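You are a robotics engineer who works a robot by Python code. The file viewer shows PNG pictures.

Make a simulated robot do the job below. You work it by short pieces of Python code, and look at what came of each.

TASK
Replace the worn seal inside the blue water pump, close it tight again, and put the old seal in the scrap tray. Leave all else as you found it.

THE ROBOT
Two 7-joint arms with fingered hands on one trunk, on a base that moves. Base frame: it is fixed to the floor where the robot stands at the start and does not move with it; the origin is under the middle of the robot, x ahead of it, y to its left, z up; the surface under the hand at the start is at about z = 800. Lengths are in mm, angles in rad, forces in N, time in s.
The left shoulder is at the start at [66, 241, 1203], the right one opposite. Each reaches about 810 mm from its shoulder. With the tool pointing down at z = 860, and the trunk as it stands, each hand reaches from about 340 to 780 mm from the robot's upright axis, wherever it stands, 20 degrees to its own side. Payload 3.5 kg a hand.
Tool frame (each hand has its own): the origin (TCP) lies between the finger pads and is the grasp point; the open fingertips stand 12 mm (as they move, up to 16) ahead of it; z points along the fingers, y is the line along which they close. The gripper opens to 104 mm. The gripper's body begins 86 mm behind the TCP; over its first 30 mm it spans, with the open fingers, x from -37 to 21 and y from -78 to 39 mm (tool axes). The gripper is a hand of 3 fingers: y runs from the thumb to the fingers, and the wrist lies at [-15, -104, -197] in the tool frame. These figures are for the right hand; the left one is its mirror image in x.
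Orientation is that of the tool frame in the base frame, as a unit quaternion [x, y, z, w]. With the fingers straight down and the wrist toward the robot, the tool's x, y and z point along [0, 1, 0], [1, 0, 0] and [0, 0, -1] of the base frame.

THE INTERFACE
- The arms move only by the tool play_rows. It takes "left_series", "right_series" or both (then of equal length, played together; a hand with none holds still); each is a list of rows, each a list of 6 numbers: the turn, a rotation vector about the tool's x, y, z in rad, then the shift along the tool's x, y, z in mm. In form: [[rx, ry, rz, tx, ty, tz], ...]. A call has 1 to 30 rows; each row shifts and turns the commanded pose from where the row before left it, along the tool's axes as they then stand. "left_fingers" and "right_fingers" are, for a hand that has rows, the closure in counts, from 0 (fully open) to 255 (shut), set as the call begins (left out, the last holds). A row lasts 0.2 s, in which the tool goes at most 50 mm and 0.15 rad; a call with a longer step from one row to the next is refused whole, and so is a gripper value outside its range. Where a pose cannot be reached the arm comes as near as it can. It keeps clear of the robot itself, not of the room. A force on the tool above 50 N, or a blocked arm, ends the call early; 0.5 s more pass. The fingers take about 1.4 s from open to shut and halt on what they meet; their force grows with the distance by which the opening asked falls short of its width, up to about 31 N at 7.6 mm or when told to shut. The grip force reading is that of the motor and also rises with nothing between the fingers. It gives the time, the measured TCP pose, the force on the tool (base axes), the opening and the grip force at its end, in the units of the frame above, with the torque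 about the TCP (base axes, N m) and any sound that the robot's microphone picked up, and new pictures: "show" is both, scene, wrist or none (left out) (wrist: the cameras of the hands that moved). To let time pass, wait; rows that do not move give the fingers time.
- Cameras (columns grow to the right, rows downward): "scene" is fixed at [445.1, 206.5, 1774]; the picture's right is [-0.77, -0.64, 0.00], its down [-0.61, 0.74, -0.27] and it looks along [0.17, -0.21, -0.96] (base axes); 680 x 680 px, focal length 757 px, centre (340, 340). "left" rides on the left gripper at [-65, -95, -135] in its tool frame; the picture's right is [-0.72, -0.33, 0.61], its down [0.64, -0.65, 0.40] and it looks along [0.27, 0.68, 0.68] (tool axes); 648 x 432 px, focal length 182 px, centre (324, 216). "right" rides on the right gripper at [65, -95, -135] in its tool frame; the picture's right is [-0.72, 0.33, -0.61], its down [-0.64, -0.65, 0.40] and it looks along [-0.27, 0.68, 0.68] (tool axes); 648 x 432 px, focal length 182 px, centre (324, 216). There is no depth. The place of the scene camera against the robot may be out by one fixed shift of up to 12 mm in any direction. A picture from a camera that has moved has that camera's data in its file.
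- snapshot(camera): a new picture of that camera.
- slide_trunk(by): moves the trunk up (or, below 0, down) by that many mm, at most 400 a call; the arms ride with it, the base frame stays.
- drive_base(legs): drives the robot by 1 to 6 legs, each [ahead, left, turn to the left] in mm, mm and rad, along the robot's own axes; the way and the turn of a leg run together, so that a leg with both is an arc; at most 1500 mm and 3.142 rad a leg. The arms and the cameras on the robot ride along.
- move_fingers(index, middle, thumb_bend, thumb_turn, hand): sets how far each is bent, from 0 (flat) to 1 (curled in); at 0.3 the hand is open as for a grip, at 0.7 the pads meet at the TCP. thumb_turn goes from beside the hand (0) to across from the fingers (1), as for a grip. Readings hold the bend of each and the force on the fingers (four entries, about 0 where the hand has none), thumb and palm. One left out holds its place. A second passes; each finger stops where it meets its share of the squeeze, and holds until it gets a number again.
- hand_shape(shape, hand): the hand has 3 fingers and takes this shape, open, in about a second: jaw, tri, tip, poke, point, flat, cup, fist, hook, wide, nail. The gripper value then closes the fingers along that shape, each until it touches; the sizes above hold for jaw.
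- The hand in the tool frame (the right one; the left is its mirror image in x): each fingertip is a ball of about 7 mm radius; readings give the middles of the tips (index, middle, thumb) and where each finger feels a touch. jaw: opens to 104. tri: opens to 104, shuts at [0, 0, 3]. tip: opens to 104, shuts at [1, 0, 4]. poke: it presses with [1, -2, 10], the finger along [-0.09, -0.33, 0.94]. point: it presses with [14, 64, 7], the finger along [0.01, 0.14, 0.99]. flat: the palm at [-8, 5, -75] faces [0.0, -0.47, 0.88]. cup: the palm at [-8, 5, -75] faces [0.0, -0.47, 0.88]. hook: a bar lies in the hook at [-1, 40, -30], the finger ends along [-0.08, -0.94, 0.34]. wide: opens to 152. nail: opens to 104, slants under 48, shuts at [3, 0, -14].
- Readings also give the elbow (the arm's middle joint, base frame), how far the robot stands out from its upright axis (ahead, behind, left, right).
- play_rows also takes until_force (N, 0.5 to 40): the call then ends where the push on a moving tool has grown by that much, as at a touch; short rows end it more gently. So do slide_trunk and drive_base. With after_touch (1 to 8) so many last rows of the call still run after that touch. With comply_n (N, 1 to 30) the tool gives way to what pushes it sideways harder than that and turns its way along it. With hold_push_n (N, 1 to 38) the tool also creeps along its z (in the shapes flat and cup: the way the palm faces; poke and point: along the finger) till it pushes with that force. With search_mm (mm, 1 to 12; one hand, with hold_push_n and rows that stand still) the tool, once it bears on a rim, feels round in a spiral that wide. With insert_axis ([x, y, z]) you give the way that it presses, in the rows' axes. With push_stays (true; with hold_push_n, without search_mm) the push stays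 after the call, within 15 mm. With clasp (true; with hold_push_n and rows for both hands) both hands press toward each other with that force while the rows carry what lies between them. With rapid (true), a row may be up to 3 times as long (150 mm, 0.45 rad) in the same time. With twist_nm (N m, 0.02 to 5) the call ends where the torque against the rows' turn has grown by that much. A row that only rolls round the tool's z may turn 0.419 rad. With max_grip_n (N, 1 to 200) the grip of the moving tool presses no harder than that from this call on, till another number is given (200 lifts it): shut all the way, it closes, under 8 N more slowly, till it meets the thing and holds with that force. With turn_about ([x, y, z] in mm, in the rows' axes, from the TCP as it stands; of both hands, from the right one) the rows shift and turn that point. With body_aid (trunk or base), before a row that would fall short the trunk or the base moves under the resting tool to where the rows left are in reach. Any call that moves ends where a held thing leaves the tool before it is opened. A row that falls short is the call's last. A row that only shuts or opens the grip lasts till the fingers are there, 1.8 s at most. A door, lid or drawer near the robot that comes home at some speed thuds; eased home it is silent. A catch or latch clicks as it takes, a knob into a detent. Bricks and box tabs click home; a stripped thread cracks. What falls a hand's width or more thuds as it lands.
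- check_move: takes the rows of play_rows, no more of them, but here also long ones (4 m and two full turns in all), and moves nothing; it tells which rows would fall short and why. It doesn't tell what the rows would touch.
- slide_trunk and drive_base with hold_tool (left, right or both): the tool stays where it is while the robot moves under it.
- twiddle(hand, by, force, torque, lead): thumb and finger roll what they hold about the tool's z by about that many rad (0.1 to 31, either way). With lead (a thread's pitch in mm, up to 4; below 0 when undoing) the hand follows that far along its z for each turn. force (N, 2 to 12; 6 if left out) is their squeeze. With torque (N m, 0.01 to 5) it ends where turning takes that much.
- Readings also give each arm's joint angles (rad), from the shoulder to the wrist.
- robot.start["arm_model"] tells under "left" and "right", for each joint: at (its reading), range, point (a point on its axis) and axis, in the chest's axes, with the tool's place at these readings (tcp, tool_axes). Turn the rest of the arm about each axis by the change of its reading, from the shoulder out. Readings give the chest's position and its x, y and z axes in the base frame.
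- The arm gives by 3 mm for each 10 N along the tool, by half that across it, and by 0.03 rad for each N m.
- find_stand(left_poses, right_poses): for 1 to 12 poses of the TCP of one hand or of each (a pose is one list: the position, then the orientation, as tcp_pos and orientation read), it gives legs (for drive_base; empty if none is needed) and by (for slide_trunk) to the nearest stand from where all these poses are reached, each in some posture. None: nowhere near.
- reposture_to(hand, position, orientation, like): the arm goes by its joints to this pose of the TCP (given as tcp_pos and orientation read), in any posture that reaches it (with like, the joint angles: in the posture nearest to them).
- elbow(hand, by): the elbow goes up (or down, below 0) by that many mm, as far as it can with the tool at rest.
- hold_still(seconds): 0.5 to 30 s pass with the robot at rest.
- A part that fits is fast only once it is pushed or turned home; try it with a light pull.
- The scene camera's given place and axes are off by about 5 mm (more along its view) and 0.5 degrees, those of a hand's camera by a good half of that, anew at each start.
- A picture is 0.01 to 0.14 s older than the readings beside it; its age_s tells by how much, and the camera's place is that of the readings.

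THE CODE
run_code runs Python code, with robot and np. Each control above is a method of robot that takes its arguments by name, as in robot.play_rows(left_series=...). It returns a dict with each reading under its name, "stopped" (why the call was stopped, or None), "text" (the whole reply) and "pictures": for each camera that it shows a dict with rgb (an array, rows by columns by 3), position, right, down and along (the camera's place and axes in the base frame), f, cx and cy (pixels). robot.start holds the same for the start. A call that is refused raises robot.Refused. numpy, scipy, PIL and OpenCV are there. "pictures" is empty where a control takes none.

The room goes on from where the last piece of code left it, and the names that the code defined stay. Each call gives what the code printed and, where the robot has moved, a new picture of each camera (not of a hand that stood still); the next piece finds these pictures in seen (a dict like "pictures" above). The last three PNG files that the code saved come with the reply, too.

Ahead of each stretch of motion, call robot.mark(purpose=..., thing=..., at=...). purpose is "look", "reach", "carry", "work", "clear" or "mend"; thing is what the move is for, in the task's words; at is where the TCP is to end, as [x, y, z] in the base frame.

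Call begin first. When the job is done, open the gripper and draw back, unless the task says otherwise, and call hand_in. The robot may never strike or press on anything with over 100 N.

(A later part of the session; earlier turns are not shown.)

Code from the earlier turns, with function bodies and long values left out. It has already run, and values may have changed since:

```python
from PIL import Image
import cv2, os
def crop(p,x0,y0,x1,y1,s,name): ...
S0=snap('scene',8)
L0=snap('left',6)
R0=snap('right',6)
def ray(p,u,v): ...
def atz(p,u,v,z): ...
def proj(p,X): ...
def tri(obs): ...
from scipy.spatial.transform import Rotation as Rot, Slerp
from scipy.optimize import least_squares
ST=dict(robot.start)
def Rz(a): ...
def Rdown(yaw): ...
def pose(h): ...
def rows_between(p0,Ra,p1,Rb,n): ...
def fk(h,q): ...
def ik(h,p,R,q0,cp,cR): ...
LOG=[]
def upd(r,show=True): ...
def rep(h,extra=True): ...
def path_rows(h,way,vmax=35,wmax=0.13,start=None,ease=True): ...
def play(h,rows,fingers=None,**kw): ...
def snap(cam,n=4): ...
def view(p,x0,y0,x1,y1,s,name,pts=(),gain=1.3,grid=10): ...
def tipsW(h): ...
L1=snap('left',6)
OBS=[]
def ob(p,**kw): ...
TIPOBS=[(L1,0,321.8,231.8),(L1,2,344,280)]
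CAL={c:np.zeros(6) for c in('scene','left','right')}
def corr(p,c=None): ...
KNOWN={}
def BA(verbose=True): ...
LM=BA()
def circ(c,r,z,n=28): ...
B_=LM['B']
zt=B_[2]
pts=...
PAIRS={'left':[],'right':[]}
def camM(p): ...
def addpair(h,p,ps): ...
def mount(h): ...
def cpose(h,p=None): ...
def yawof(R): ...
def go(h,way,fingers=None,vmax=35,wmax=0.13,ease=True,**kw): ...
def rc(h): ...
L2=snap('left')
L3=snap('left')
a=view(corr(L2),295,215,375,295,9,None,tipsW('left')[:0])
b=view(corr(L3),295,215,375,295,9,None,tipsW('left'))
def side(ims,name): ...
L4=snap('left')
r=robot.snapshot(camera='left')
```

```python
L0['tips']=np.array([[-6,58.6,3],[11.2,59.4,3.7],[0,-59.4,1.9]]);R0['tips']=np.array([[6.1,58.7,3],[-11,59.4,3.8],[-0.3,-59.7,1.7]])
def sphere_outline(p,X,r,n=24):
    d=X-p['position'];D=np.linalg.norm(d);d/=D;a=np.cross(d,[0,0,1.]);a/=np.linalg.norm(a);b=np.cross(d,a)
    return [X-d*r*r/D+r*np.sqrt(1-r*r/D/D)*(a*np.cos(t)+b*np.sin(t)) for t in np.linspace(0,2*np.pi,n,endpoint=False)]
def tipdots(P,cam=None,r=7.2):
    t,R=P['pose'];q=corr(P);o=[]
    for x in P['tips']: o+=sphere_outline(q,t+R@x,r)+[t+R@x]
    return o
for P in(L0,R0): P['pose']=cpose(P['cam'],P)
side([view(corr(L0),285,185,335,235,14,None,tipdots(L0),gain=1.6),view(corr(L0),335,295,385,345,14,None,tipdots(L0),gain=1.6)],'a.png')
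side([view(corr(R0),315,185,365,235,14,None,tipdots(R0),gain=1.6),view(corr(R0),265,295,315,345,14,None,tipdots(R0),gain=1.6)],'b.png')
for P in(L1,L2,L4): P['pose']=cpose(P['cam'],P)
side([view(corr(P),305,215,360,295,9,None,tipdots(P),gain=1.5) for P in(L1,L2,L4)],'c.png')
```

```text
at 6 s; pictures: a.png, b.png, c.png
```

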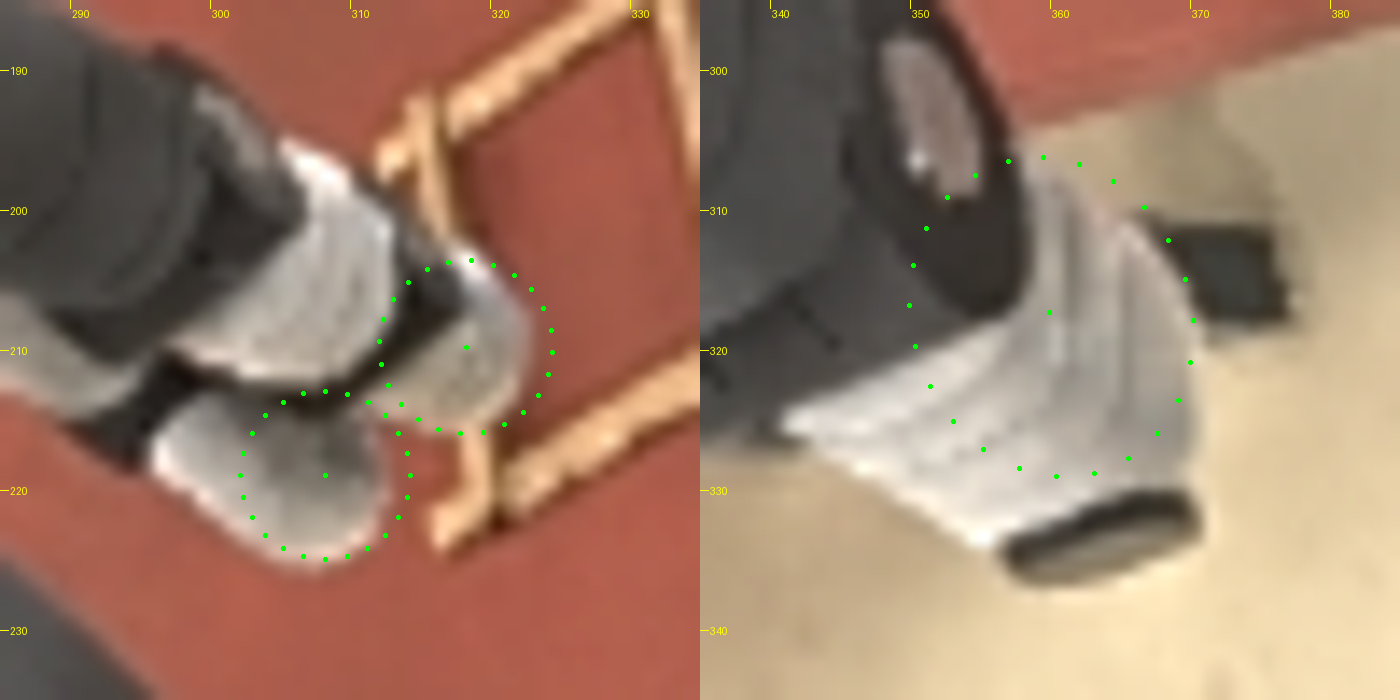

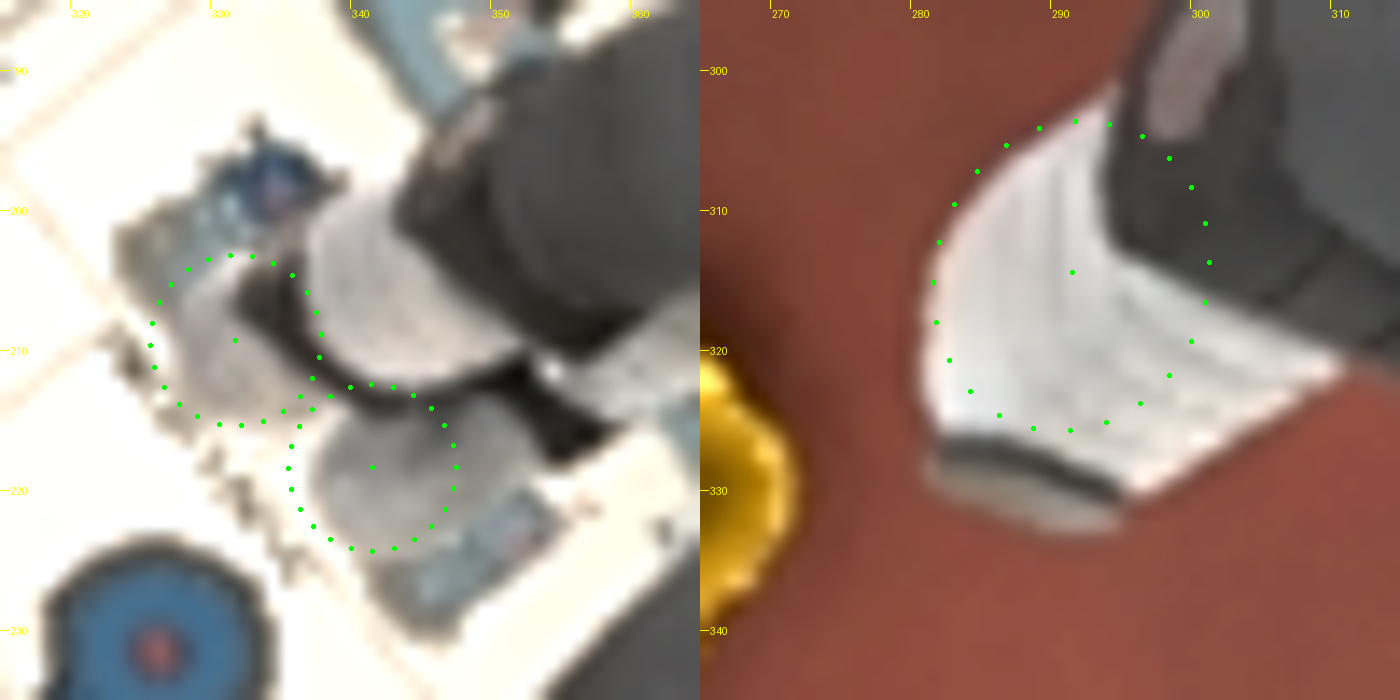

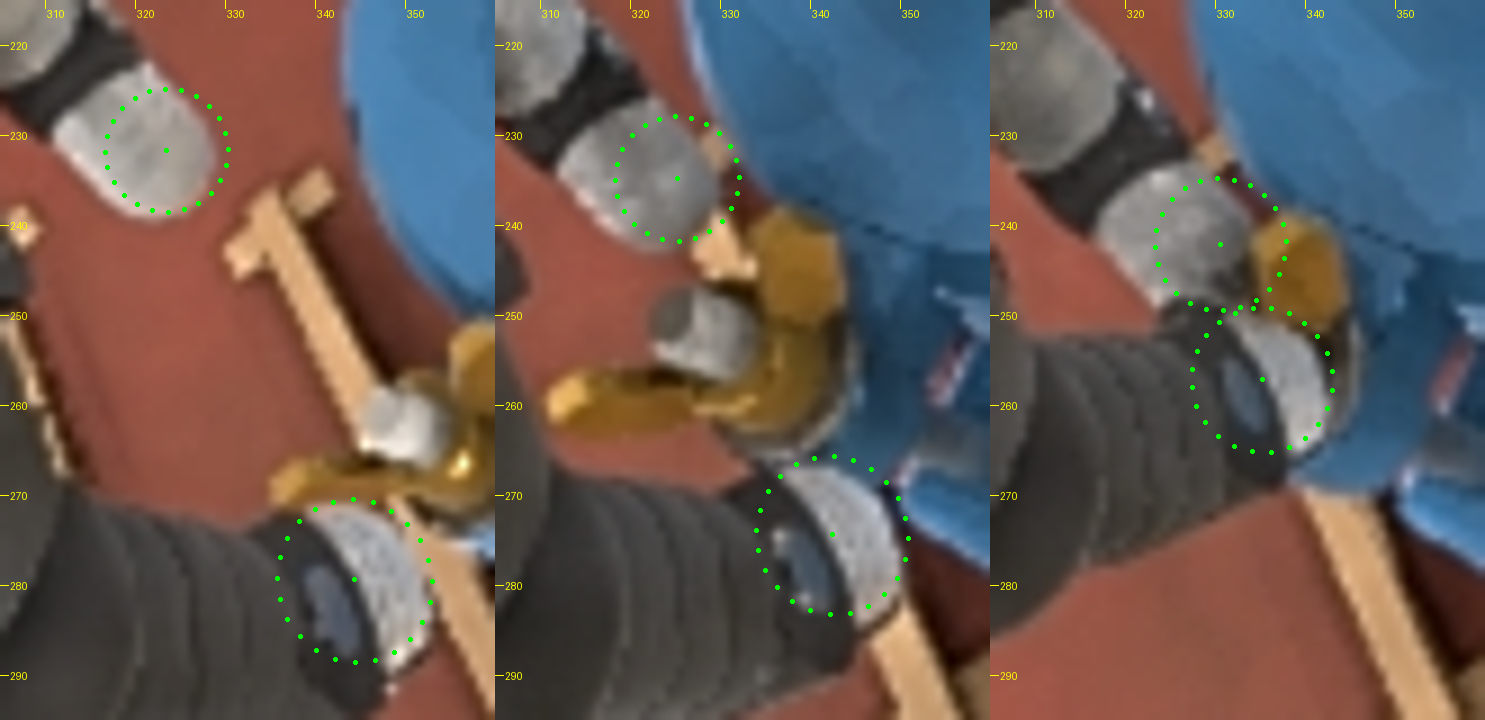

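```python
def corr(p,c=None,e=None):
    c=CAL[p['cam']] if c is None else c
    e=p.get('eps',np.zeros(6)) if e is None else e
    M=camM(p); M2=Rot.from_rotvec(e[3:]).as_matrix()@M@Rot.from_rotvec(c[3:]).as_matrix(); q=dict(p)
    q['position']=p['position']+M@c[:3]+e[:3]; q['right'],q['down'],q['along']=M2.T
    return q
def BA(verbose=True):
    names=sorted({o[1] for o in OBS}); X0=[]
    for n in names:
        o=[(corr(p),u,v) for p,k,u,v,s in OBS if k==n]; X0.append(tri(o)[0] if len(o)>1 else KNOWN[n][0])
    cams=list(CAL); pics=list({id(o[0]):o[0] for o in OBS if o[0]['cam']!='scene'}.values()); pid={id(p):i for i,p in enumerate(pics)}; n0=18+6*len(pics)
    def f(x):
        C={c:x[6*i:6*i+6] for i,c in enumerate(cams)}; E=x[18:n0].reshape(-1,6); X=x[n0:].reshape(-1,3); res=[]; cache={}
        for p,k,u,v,s in OBS:
            if id(p) not in cache: cache[id(p)]=corr(p,C[p['cam']],E[pid[id(p)]] if id(p) in pid else np.zeros(6))
            res+=list((proj(cache[id(p)],X[names.index(k)])-[u,v])/s)
        for p,i,u,v in TIPOBS:
            t,R=p['pose']; res+=list((proj(corr(p,C[p['cam']],np.zeros(6)),t+R@p['tips'][i])-[u,v])/1.3)
        for k,(P,sg) in KNOWN.items():
            if k in names: res+=list((X[names.index(k)]-P)/sg)
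        res+=list(C['scene'][:3]/[6,6,10])+list(C['scene'][3:]/0.008)
        for c in('left','right'): res+=list(C[c][:3]/[2.5,2.5,5])+list(C[c][3:]/0.004)
        res+=list((E/[.7,.7,.7,.002,.002,.002]).ravel())
        return np.array(res)
    s=least_squares(f,np.r_[np.concatenate([CAL[c] for c in cams]),np.concatenate([p.get('eps',np.zeros(6)) for p in pics]),np.ravel(X0)],loss='soft_l1',x_scale='jac',max_nfev=25)
    for i,c in enumerate(cams): CAL[c]=s.x[6*i:6*i+6]
    for i,p in enumerate(pics): p['eps']=s.x[18+6*i:24+6*i]
    X=dict(zip(names,s.x[n0:].reshape(-1,3)))
    if verbose:
        for c in cams: print(c,np.round(CAL[c][:3],1),np.round(np.degrees(CAL[c][3:]),2).tolist())
        for k,v in X.items(): print(k,v)
        print('rms',np.sqrt(np.mean(s.fun**2)),'worst',[(OBS[i//2][0]['cam'],OBS[i//2][1],float(round(s.fun[i],1))) for i in np.argsort(-np.abs(s.fun[:2*len(OBS)]))[:5]])
    return X
ob(L2,A=(333.6,149.2,.9),B=(453.3,145.4),C=(324.8,250.2),boss=(360.4,178.2),r2=(364.8,292.2))
TIPOBS=[(L1,0,321.8,232),(L1,2,344,280),(L0,0,316.8,209.8),(L0,1,306.8,219.6),(L0,2,360.4,319),(R0,0,333.2,209.2),(R0,1,343.2,218.8),(R0,2,290.8,315.2),(L2,0,322.6,235.8),(L2,2,341.6,275.6)]
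LM=BA()
print('--- with touch')
KNOWN['C']=(np.array([540.9,181.4,1015])+Rdown(-.239)@[3.5,3,0],np.array([1.2,1.2,2]))
LM=BA()
```

```text
scene [-1.9  4.7 -1.8] [-0.2, -0.01, -0.15]
left [ 1.5 -1.1  5.1] [-0.04, -0.28, -0.04]
right [-1.4  0.1  0.7] [-0.15, -0.08, 0.0]
A [ 634.5   93.6 1018.9]
B [ 512.1   58.1 1019.7]
C [ 542.   181.8 1019.8]
boss [ 562.   110.7 1022.7]
cardBL [846.4 122.9 810. ]
cardBR [ 751.  -283.1  808.7]
cardTL [ 991.    88.3 1069.4]
r0 [747.  199.5 811.8]
r1 [746.3 240.8 809. ]
r2 [580.5 240.  807.2]
r3 [587.7 278.5 811.3]
rms 0.43691542742605644 worst [('right', 'boss', 2.3), ('right', 'C', -0.9), ('left', 'r3', 0.8), ('left', 'C', 0.7), ('right', 'B', -0.7)]
--- with touch
scene [-3.2  4.3 -5.3] [-0.17, -0.06, -0.13]
left [ 1.7 -0.3  7.1] [-0.02, -0.32, -0.02]
right [-1.4  0.3  1.4] [-0.14, -0.06, 0.02]
A [ 637.5   94.  1015.8]
B [ 514.    58.2 1016.6]
C [ 544.4  183.1 1016.4]
boss [ 564.4  111.2 1019.7]
cardBL [851.6 123.5 805. ]
cardBR [ 755.4 -286.3  803.1]
cardTL [ 997.4   88.5 1066.8]
r0 [751.2 200.8 806.9]
r1 [750.5 242.5 804.2]
r2 [583.2 241.7 802.3]
r3 [590.4 280.5 806.6]
rms 0.46101271414835987 worst [('right', 'boss', 2.3), ('right', 'C', -0.8), ('left', 'r3', 0.8), ('right', 'B', -0.8), ('scene', 'C', -0.7)]
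at 6 s; pictures: none, as the robot has not moved
```

```python
def jpose(h):
    a,b,_=fk(h,np.array(ST[h+'_joint angles'])); cp=np.array(ST['chest position']);cR=np.array(ST['chest axes']).T
    return cR@a+cp,cR@b
def best(h):
    a,Ra=pose(h);b,Rb=cpose(h)
    return (a+b)/2,Rot.from_matrix(np.array([Ra,Rb])).mean().as_matrix()
def rc(h):
    p,R=best(h); print('  best',p,round(yawof(R),3),np.round(R[:,2],3).tolist(),'fk',jpose(h)[0],'touch',ST.get(h+'_touch'),'meanF',ST.get(h+'_mean force'))
def upd(r):
    for k in list(ST):
        if k.endswith('_touch') or k.endswith('mean force'): del ST[k]
    ST.update({k:v for k,v in r.items() if k!='pictures'}); LOG.append({k:v for k,v in r.items() if k!='pictures'}); return r
for l in LOG:
    a,b,_=fk('left',np.array(l['left_joint angles'])); print(np.array(l['chest axes']).T@a+np.array(l['chest position']),l['left_tcp_pos'])
CMD={'left':(np.array([540.4,181.8,1013.2]),Rdown(-0.24))}
robot.mark(purpose='reach',thing='wing nut (near left)',at=[544.4,183.1,1007.5])
rows=[[0]*6]+path_rows('left',[([544.4,183.1,1012],Rdown(-.24)),([544.4,183.1,1007.5],Rdown(-.24))],vmax=5,start=(np.array([540.9,181.6,1013.4]),Rdown(-.24)))
r=play('left',rows,fingers=183); rep('left'); rc('left')
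L5=snap('left')
r=play('left',[[0]*6]*3,fingers=255,max_grip_n=10); rep('left'); rc('left')
L6=snap('left')
side([view(corr(P),305,220,360,285,12,None,[LM['C']]) for P in(L5,L6)],'a.png')
```

```text
[ 419.3  286.2 1089.5] [419.2, 285.2, 1089.7]
[ 540.8  180.7 1055.1] [540.3, 181.8, 1054.6]
[ 542.   182.7 1013.4] [541.6, 182.0, 1011.9]
[ 540.5  180.8 1015.6] [541.6, 181.7, 1015.8]
t=9.1 left p=[545.3, 183.1, 1006.7] yaw=-0.238 zax=[-0.002, -0.001, -1.0] F=[0.4, 0.9, -0.1] T=[0.0, 0.05, 0.05] gap=29.8 gf=0.0 stop=None
   tips=[[-1.5, 22.4, 4.7], [9.6, -4.0, -47.6], [-0.1, -22.2, 3.5]] ff=[0.1, 0.0, 0.0, 0.0, 0.0, 0.0] q=[1.114, 0.679, -0.789, 1.911, 0.826, -1.546, 0.634]
  best [ 544.9  182.9 1007.6] -0.238 [-0.002, -0.001, -1.0] fk [ 545.2  182.2 1007.6] touch None meanF None
t=10.8 left p=[545.8, 185.1, 1012.4] yaw=-0.234 zax=[0.005, -0.003, -1.0] F=[-3.7, 10.0, 28.2] T=[0.27, -0.27, 0.13] gap=5.2 gf=10.3 stop=None
   tips=[[-0.5, 9.9, 3.8], [9.5, -3.0, -48.0], [0.7, -10.5, 2.8]] ff=[0.0, 0.0, 0.0, 0.0, 0.0, 0.0] q=[1.121, 0.682, -0.784, 1.911, 0.827, -1.552, 0.634]
  best [ 546.   185.8 1013.5] -0.234 [0.007, -0.004, -1.0] fk [ 544.5  186.8 1012.7] touch None meanF [-0.35, 1.16, 3.06]
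at 11 s; pictures: scene, left, a.png
```

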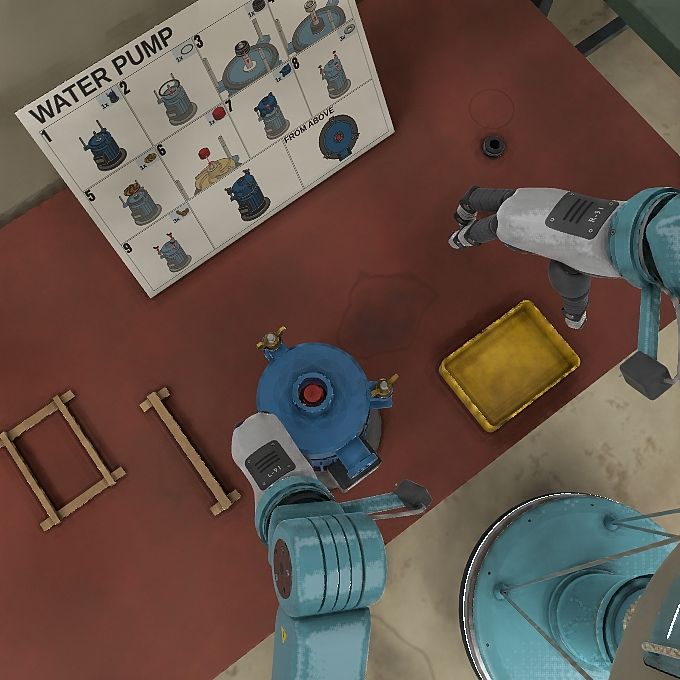

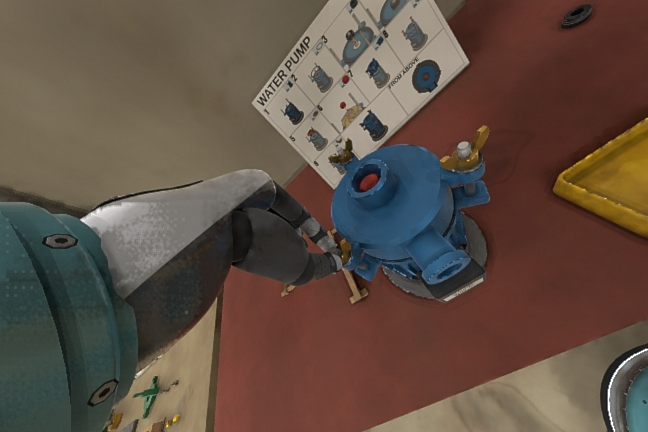

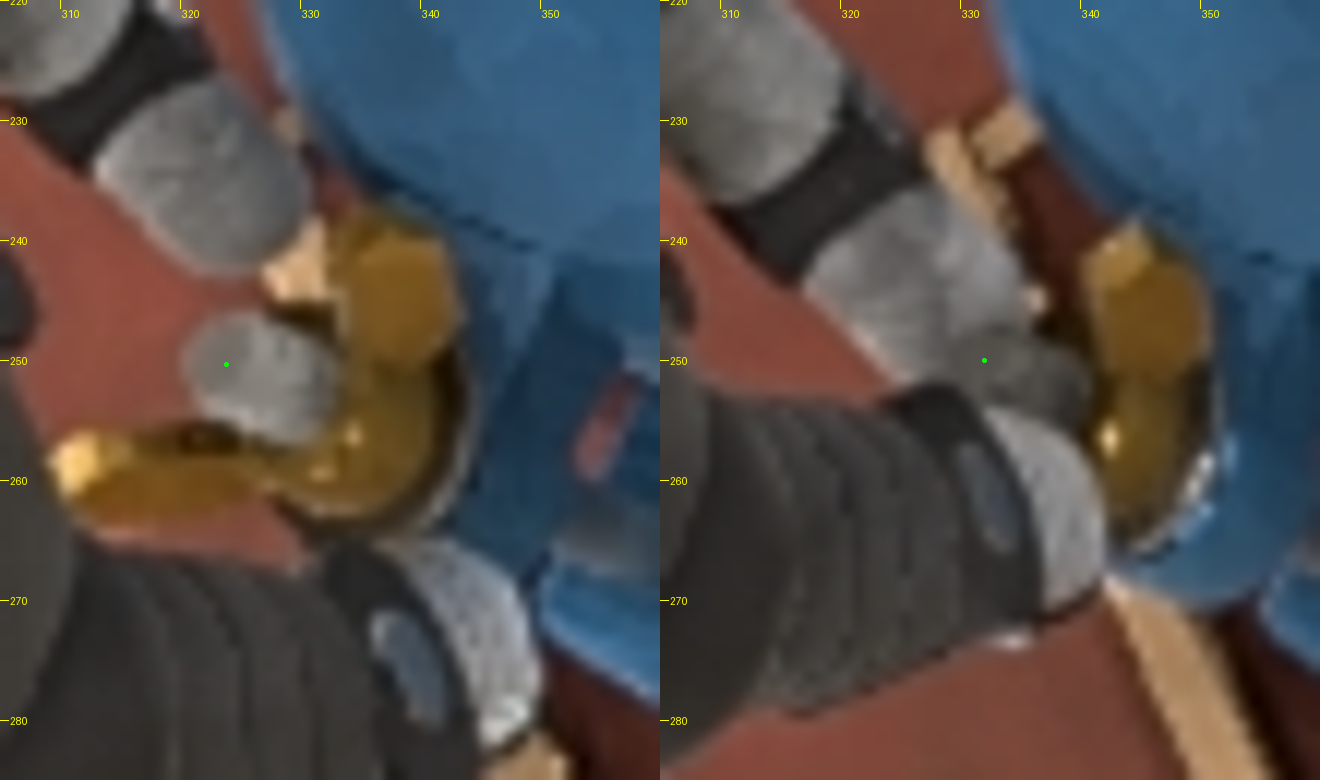

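```python
R1=snap('right',6); L7=snap('left',4)
print(LOG[-1]['text'][:900])
side([view(corr(R1),120,100,210,190,9,None,[LM['C']]+tipsW('left')),view(corr(L7),280,200,370,290,9,None,[LM['C']]+tipsW('left'))],'a.png')
```

```text
time_s: 10.8
left_tcp_pos: [545.8, 185.1, 1012.4]
left_orientation: [0.785, 0.62, 0.001, 0.003]
left_ft_force: [-3.7, 10.0, 28.2]
left_mean force: [-0.35, 1.16, 3.06]
left_ft_torque: [0.27, -0.27, 0.13]
left_finger_gap: 5.2
left_finger_force: 10.3
left_shape: tip
left_bend: [0.68, 0.93, 0.69, 1.0]
left_finger forces: [0.0, 0.0, 0.0, 0.0, 0.0, 0.0]
left_fingertips: [[-0.5, 9.9, 3.8], [9.5, -3.0, -48.0], [0.7, -10.5, 2.8]]
left_joint angles: [1.121, 0.682, -0.784, 1.911, 0.827, -1.552, 0.634]
left_elbow: [282.4, 414.9, 1085.9]
right_tcp_pos: [473.6, -52.7, 1180.2]
right_orientation: [0.707, 0.707, -0.001, 0.0]
right_ft_force: [-0.5, -0.2, -0.2]
right_mean force: [-0.19, -0.02, 0.08]
right_ft_torque: [0.01, 0.05, 0.01]
right_finger_gap: 103.6
right_finger_force: 0.1
right_shape: jaw
right_bend: [0.3, 0.3, 0.3, 0.97]
right_finger forces: [0.1, 0.0, 0.0, 0.0, 0.1, 0.0]
right_fingertips: [[6.2
at 11 s; pictures: a.png
```

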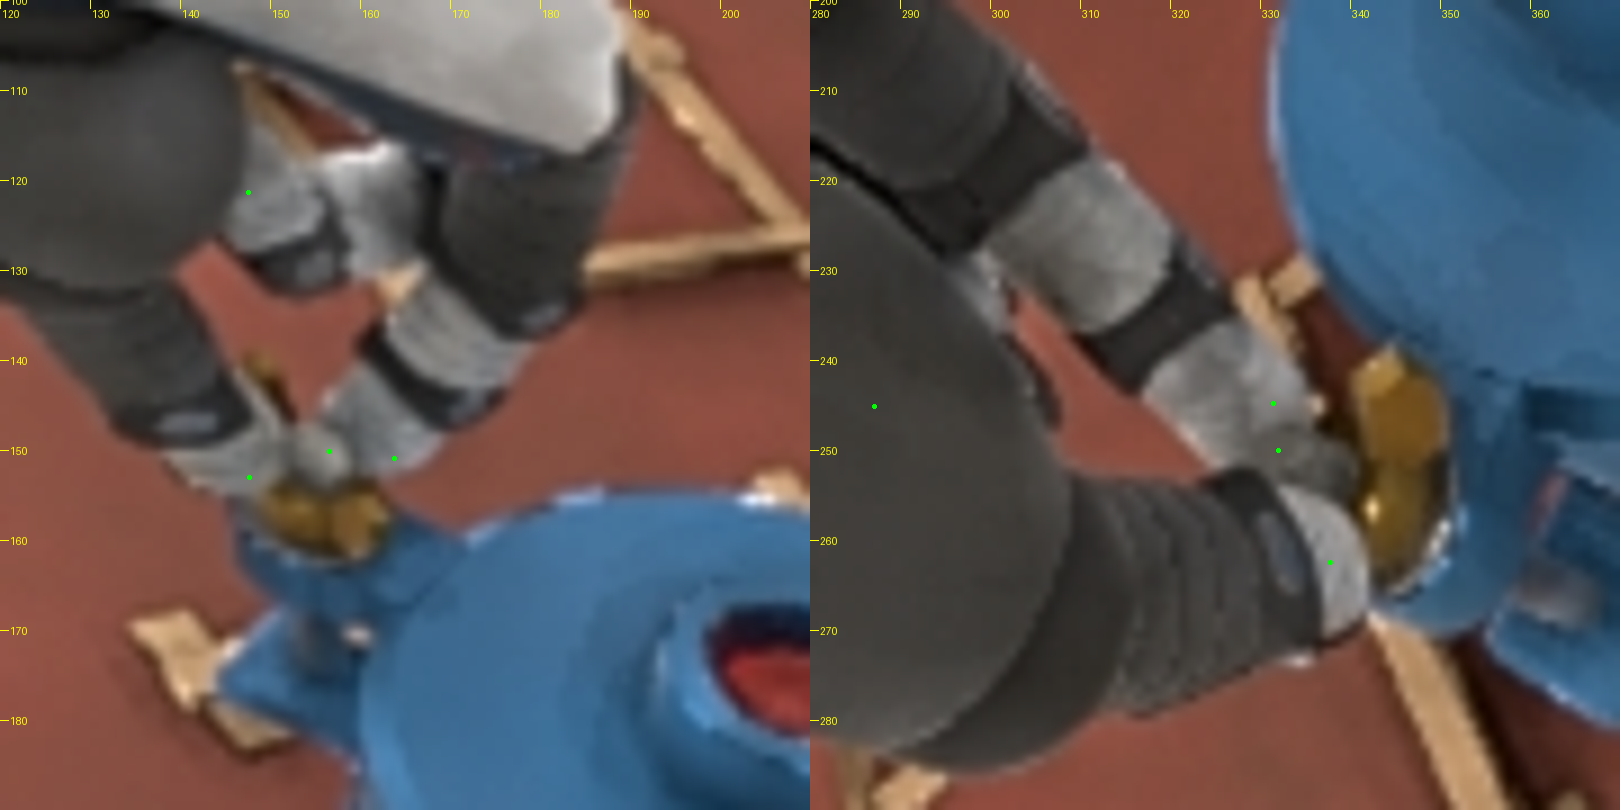

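```python
r=upd(robot.hold_still(seconds=0.5)); rep('left'); rc('left'); print(r['left_bend'])
L8=snap('left',4);R2=snap('right',4)
side([view(corr(R2),130,120,190,180,12,None,[LM['C']]+tipsW('left')),view(corr(L8),300,220,360,280,12,None,[LM['C']]+tipsW('left'))],'a.png')
```

```text
t=11.4 left p=[545.5, 185.6, 1016.9] yaw=-0.233 zax=[0.01, -0.003, -1.0] F=[1.1, 5.1, 17.5] T=[-0.01, -0.04, 0.04] gap=4.5 gf=10.0 stop=None
   tips=[[-1.4, 8.2, 3.8], [8.3, -1.7, -49.3], [3.4, -8.5, 3.4]] ff=[2.3, 0.0, 0.1, 0.1, 1.9, 0.1] q=[1.127, 0.681, -0.78, 1.913, 0.829, -1.555, 0.634]
  best [ 545.7  185.7 1016.2] -0.233 [0.01, -0.002, -1.0] fk [ 545.7  185.9 1016.2] touch [[-3.2, 3.1, 2.6], None, [-1.0, -4.1, 3.1]] meanF [0.26, 6.61, 17.19]
[0.69, 0.95, 0.69, 1.0]
at 11 s; pictures: scene, a.png
```

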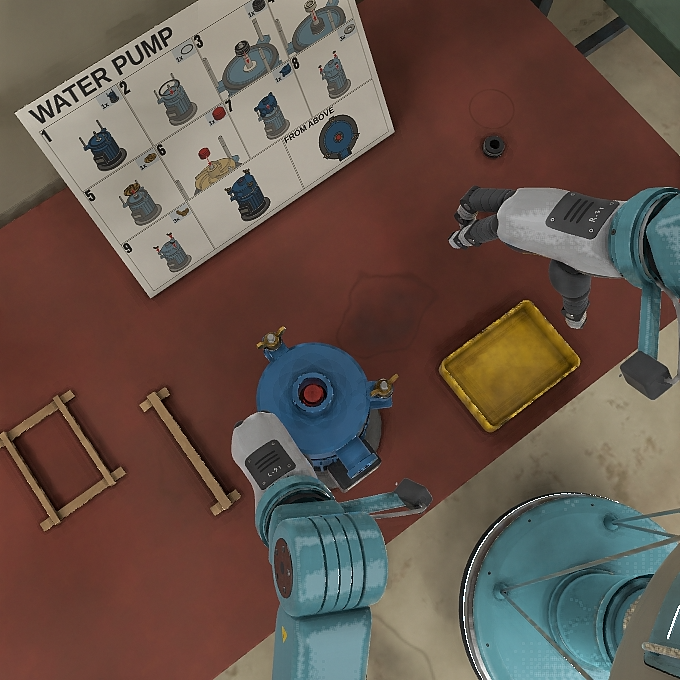

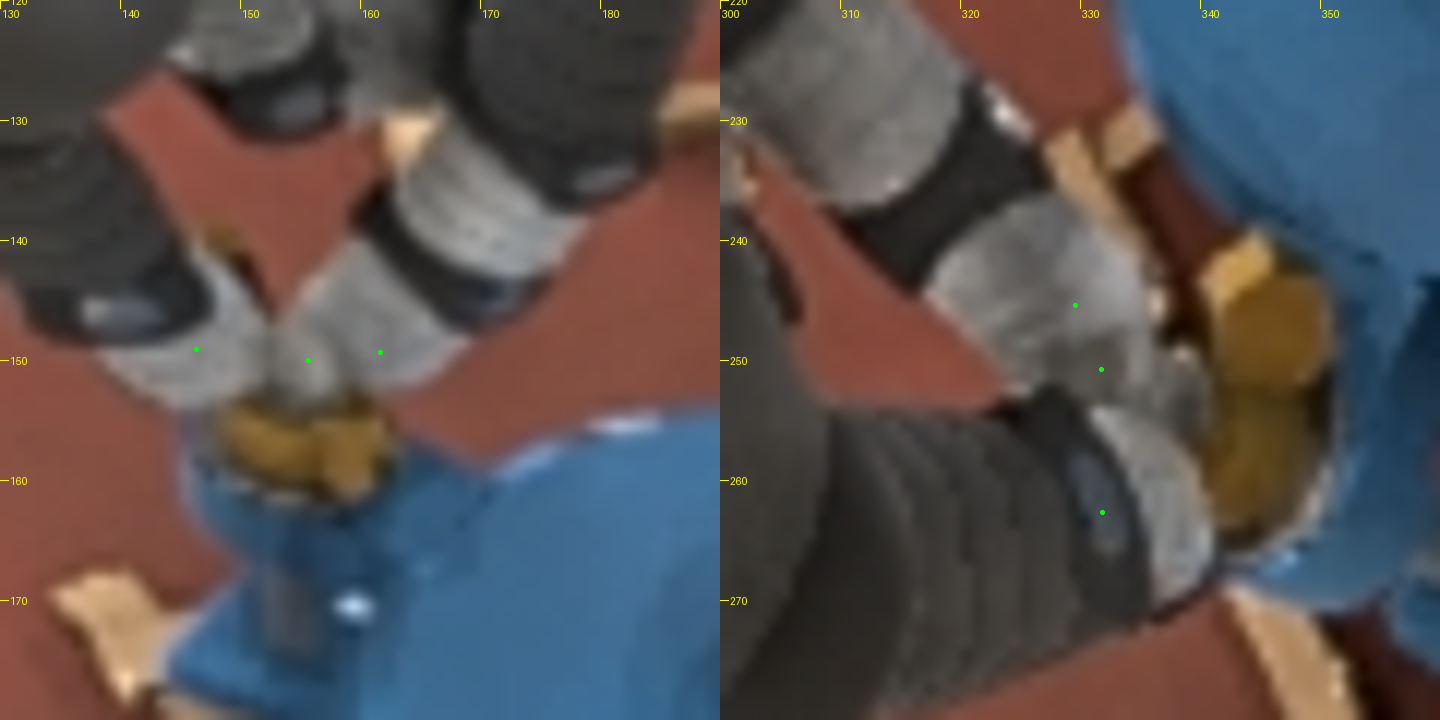

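```python
robot.mark(purpose='work',thing='wing nut (near left)',at=[544.2,182.7,1015.5])
Cxy=np.array([544.2,182.7])
rows=path_rows('left',[([*Cxy,1015.5],Rdown(-.24))],vmax=8,start=(np.array([544.6,182.7,1007.6]),Rdown(-.238)),ease=False)+[[0]*6]
r=play('left',rows,fingers=222); rep('left'); rc('left')
L9=snap('left')
r=play('left',[[0,0,-0.2,0,0,0]]*3+[[0,0,-0.1,0,0,0]]*8,twist_nm=0.7); rep('left'); rc('left'); print([l for l in r['text'].split('\n') if not l.startswith(('left_','right_'))])
L10=snap('left');R3=snap('right')
side([view(corr(P),300,220,365,285,8,None,[LM['C']]) for P in(L9,L10)]+[view(corr(R3),125,120,190,185,8,None,[LM['C']])],'a.png')
```

```text
t=12.3 left p=[545.6, 185.2, 1016.4] yaw=-0.237 zax=[0.0, 0.0, -1.0] F=[1.7, 3.1, 2.4] T=[0.0, -0.04, 0.0] gap=11.9 gf=0.1 stop=None
   tips=[[-1.1, 10.2, 2.9], [8.7, -1.1, -48.9], [2.9, -12.0, 3.1]] ff=[0.6, 0.1, 0.0, 0.0, 0.0, 0.0] q=[1.131, 0.679, -0.782, 1.911, 0.838, -1.564, 0.632]
  best [ 545.9  184.5 1016.2] -0.237 [-0.0, -0.001, -1.0] fk [ 544.8  184.1 1016.1] touch [[-2.7, 3.7, 3.2], None, None] meanF None
t=15.0 left p=[544.9, 183.7, 1015.7] yaw=1.154 zax=[0.004, 0.001, -1.0] F=[-0.1, -0.7, -0.5] T=[0.01, 0.02, -0.05] gap=14.5 gf=2.6 stop=None
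   tips=[[-0.9, 11.7, 3.2], [9.0, -4.3, -53.0], [0.2, -13.3, 3.0]] ff=[1.7, 0.0, 0.0, 0.0, 1.7, 0.1] q=[1.709, 0.426, -1.552, 1.593, 1.07, -2.016, 2.199]
  best [ 545.2  184.  1015.2] 1.154 [0.004, 0.001, -1.0] fk [ 543.9  184.3 1015.6] touch [[4.1, 8.6, 2.7], None, [-4.3, -10.1, 3.2]] meanF None
['time_s: 15.0', "left joints allow a turn about the tool's z of: [3.84, -1.396]", 'trunk travel left (down, up): [-300.0, 454.0]', 'robot x, y, heading: [0.8, 2.6, -0.004]', 'stands out: [581.0, 240.0, 400.0, 391.0]', 'chest position: [45.9, -0.0, 1205.3]', 'chest axes: [[0.9917, 0.0, -0.1283], [-0.0001, 1.0, -0.0001], [0.1283, 0.0001, 0.9917]]']
at 15 s; pictures: scene, left, a.png
```

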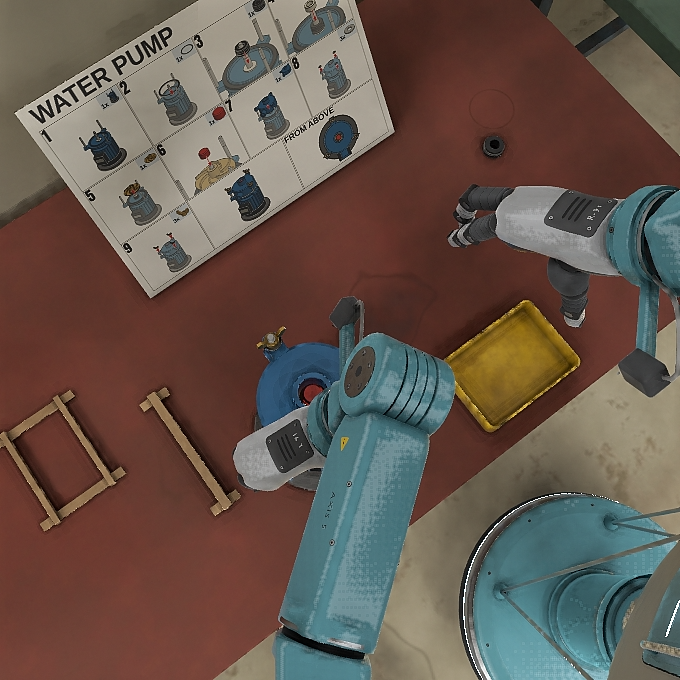

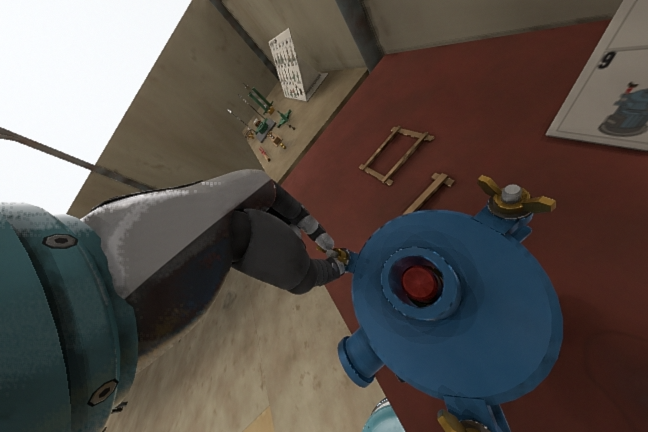

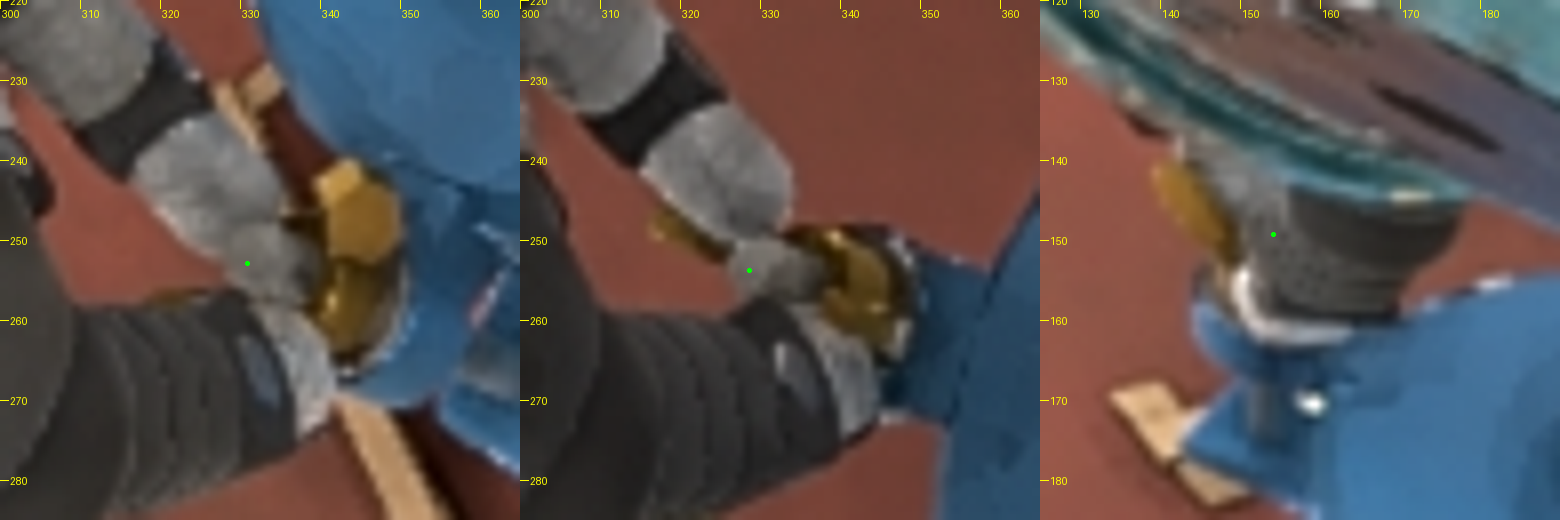

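```python
def rows_from(start,poses):
    pp,RR=start;rows=[]
    for q,Q in poses:
        q=np.array(q,float); rows.append([float(x) for x in np.r_[Rot.from_matrix(RR.T@Q).as_rotvec(),RR.T@(q-pp)]]); pp,RR=q,Q
    return rows
def best(h):
    a,Ra=pose(h);b,Rb=cpose(h);c,Rc=jpose(h)
    return (a+b+c)/3,Rot.from_matrix(np.array([Ra,Rb,Rc])).mean().as_matrix()
def go(h,way,fingers=None,vmax=35,wmax=0.13,ease=True,**kw):
    return play(h,path_rows(h,way,vmax,wmax,start=best(h),ease=ease),fingers,**kw)
def extra(r): print([l for l in r['text'].split('\n') if not l.startswith(('left_','right_','chest','trunk','stands','time_s','robot x'))])
def crank_poses(c,R,tip,a0,a1,z0,z1,rad=17,step=np.radians(30)):
    n=int(np.ceil(abs(a1-a0)/step-1e-6)); o=[]
    for i in range(1,n+1):
        a=a0+(a1-a0)*i/n; o.append((np.array([c[0]+rad*np.cos(a),c[1]+rad*np.sin(a),z0+(z1-z0)*i/n])-R@tip,R))
    return o
st=best('left')
ps=[(np.array([*Cxy,1015.5]),Rdown(1.154))]+[(np.array([*Cxy,1015.5]),Rdown(y)) for y in(0.9,0.55,0.2,0.0)]
r=play('left',rows_from(st,ps)[:1]+[[0,0,d,0,0,0] for d in(.25,.36,.36,.184)],fingers=120); rep('left'); rc('left')
L11=snap('left')
tip=np.array([-0.7,34.5,3.8]); print(ST['left_fingertips'])
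view(corr(L11),300,215,370,290,12,'b.png',[LM['C']])
view(corr(L10),370,165,570,335,7,'c.png',[LM[k] for k in('A','B','boss','r0','r1')])
```

```text
t=16.5 left p=[543.1, 181.6, 1015.8] yaw=0.000 zax=[0.001, -0.004, -1.0] F=[1.0, 0.4, 0.4] T=[0.01, 0.02, 0.0] gap=53.5 gf=0.1 stop=None
   tips=[[0.1, 33.6, 3.5], [8.6, -4.0, -47.4], [-0.3, -34.9, 2.8]] ff=[0.0, 0.0, 0.1, 0.0, 0.1, 0.0] q=[1.799, 0.799, -1.674, 1.937, 1.019, -1.265, 1.248]
  best [ 543.5  181.6 1015.6] 0.0 [0.001, -0.005, -1.0] fk [ 544.   181.5 1016. ] touch None meanF None
[[0.1, 33.6, 3.5], [8.6, -4.0, -47.4], [-0.3, -34.9, 2.8]]
at 16 s; pictures: scene, left, b.png, c.png
```

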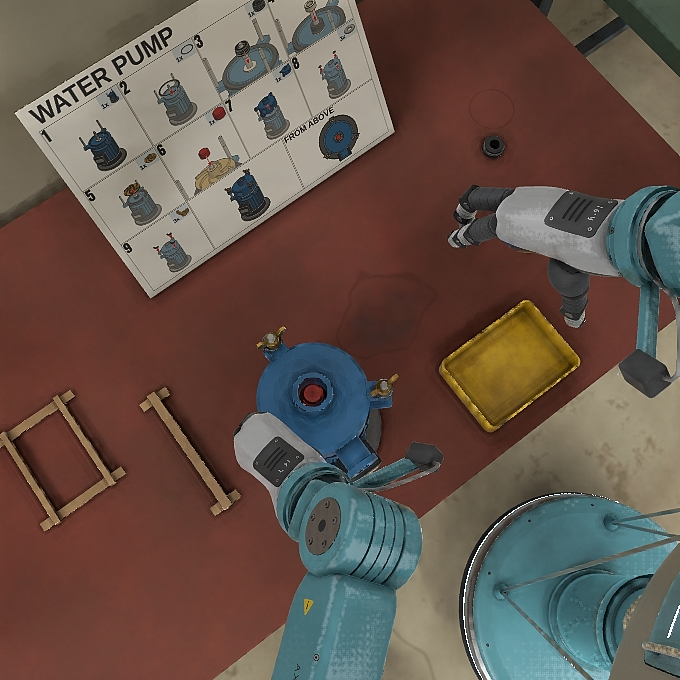

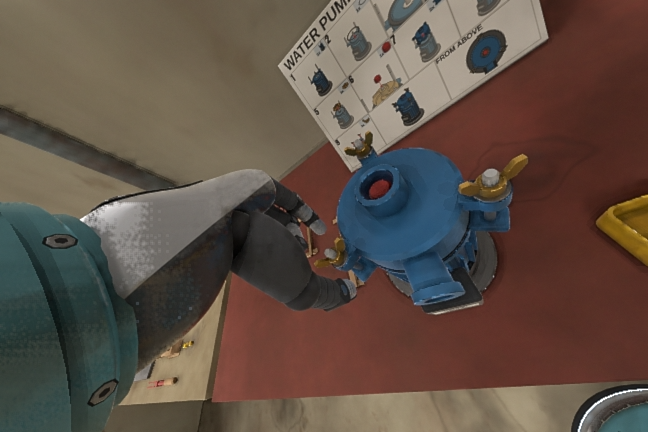

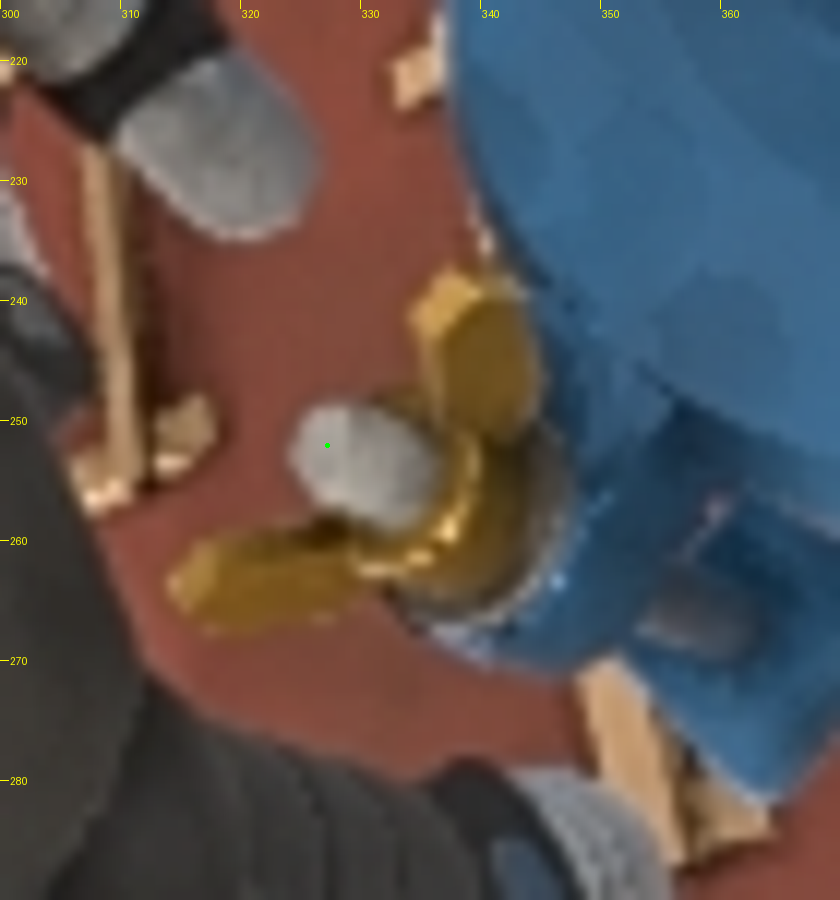

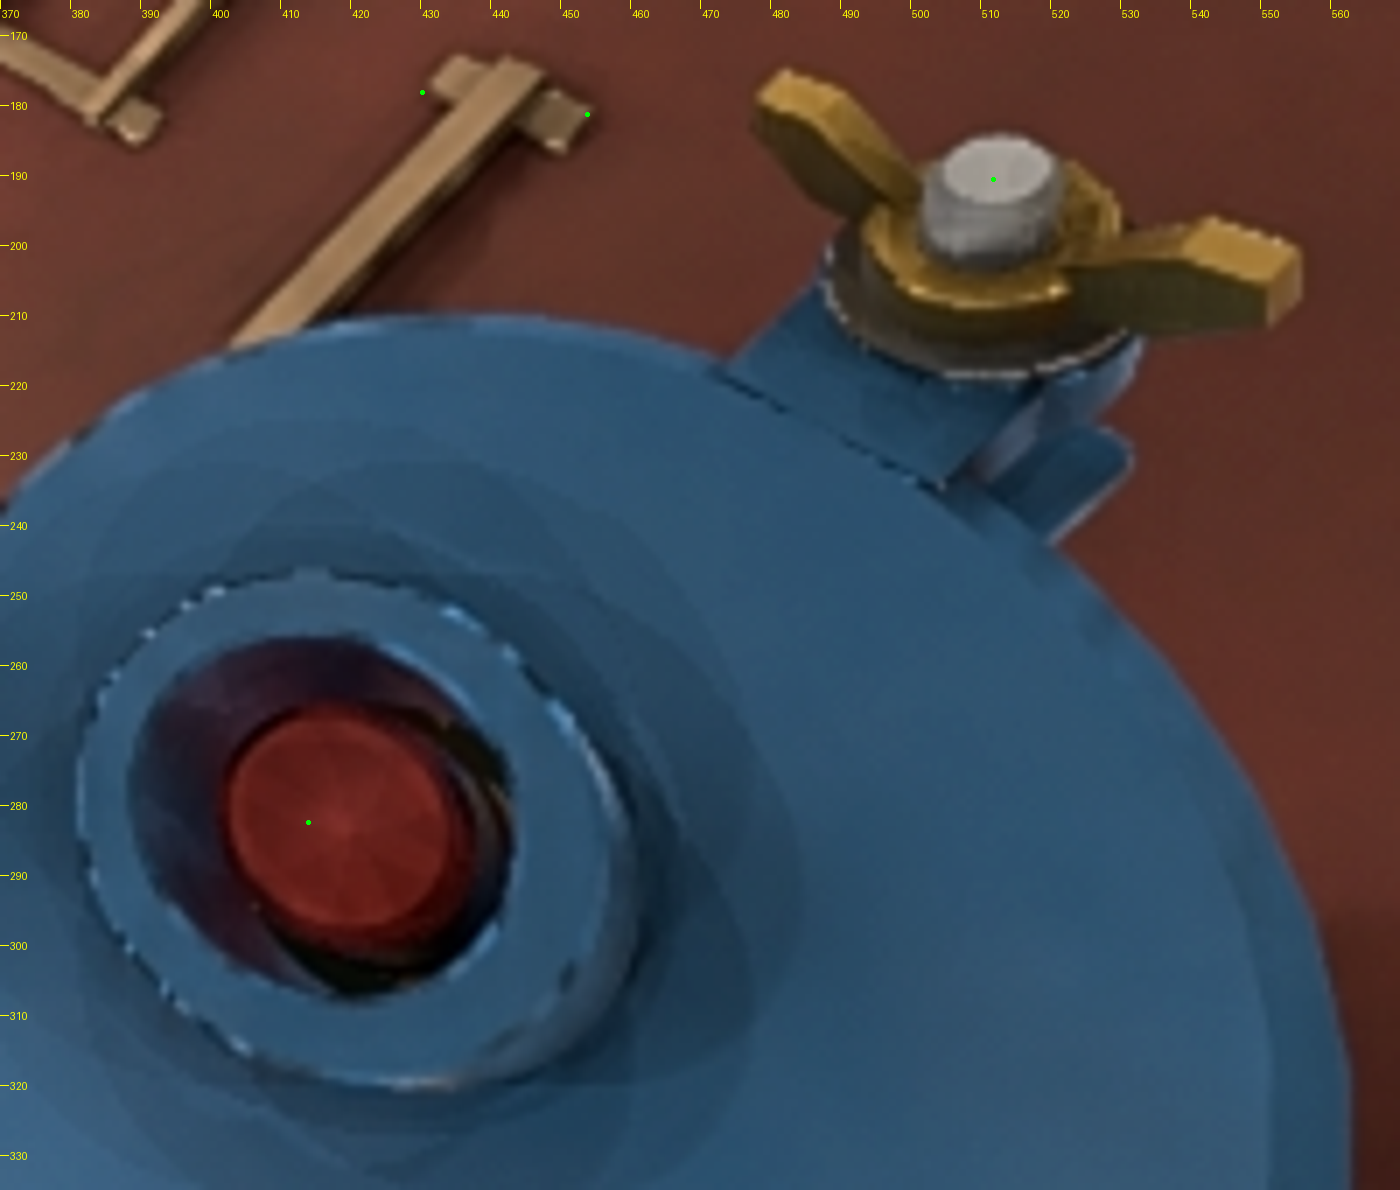

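```python
ob(L10,A=(512.5,189),boss=(415.2,281.2,1),C=(328.4,253.6,.8),r0=(454.6,180.8,1),r1=(431.4,177,1))
ob(L11,C=(326.6,252.2))
KNOWN['C']=(np.array([544.2,182.7,1015.5]),np.array([0.8,0.8,2]))
LM=BA()
def toplane(p,u,v,X0,n):
    d=ray(p,u,v); return p['position']+d*((X0-p['position'])@n)/(d@n)
a=np.radians(76.2);w=np.array([np.cos(a),np.sin(a),0]);nn=np.array([-np.sin(a),np.cos(a),0])  # nn faces -x
for P,k,sg,pts in[(L10,'A',1,[(539,201.5),(551,205.5),(550.8,211.4),(540,213),(523,211),(521,203),(489,182),(479,179),(478,183),(483,191.5),(493,197)]),(L2,'B',1,[(468.5,134),(477.5,128.5),(478.4,134),(474,143),(468,149),(465,146),(440,160.5),(433.5,165.5),(434.5,169.5),(446,170)])]:
    print(k,[tuple(np.round([(X-LM[k])@w,X[2]-LM[k][2]],1).tolist()) for X in[toplane(corr(P),u,v,LM[k]+sg*1.8*nn,nn) for u,v in pts]])
hsv=cv2.cvtColor(L11['rgb'],cv2.COLOR_RGB2HSV)
for nm,(u,v) in dict(wing=(322,263),wing2=(340,245),hub=(341,260),wood=(352,275),table=(320,272),finger=(318,228),stud=(330,253),washer=(346,257)).items(): print(nm,hsv[v,u])
```

```text
scene [-2.   5.  -5.4] [-0.11, -0.16, -0.12]
left [ 2.  -0.2  7.2] [0.01, -0.42, -0.0]
right [-1.4  0.3  1.2] [-0.11, -0.04, 0.03]
A [ 637.7   94.1 1016.1]
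B [ 514.2   58.1 1016.4]
C [ 544.3  182.9 1016.9]
boss [ 564.8  111.1 1019.4]
cardBL [852.5 123.6 805.1]
cardBR [ 756.5 -286.8  802.5]
cardTL [ 997.9   88.5 1067.3]
r0 [752.  200.9 806.9]
r1 [751.5 242.6 804.2]
r2 [583.8 241.8 802.5]
r3 [591.1 280.6 806.7]
rms 0.4418269021354089 worst [('right', 'boss', 2.5), ('right', 'C', -0.8), ('left', 'r3', 0.8), ('left', 'r2', -0.7), ('right', 'B', -0.7)]
A [(-12.5, 0.7), (-17.0, 1.0), (-17.9, -4.8), (-14.5, -10.9), (-7.5, -16.7), (-5.8, -8.1), (10.7, 2.1), (16.4, 1.4), (17.2, -4.0), (14.5, -12.6), (8.5, -14.5)]
B [(-10.0, 1.7), (-16.5, 0.1), (-16.9, -5.7), (-13.3, -11.1), (-8.4, -12.4), (-6.6, -6.9), (12.7, -1.4), (18.1, -1.2), (18.4, -6.0), (10.5, -16.4)]
wing [ 18 195  93]
wing2 [ 19 183  82]
hub [ 18 165  68]
wood [ 15 107 150]
table [  6 137  99]
finger [18 14 89]
stud [ 18  25 122]
washer [ 0  4 66]
at 16 s; pictures: none, as the robot has not moved
```

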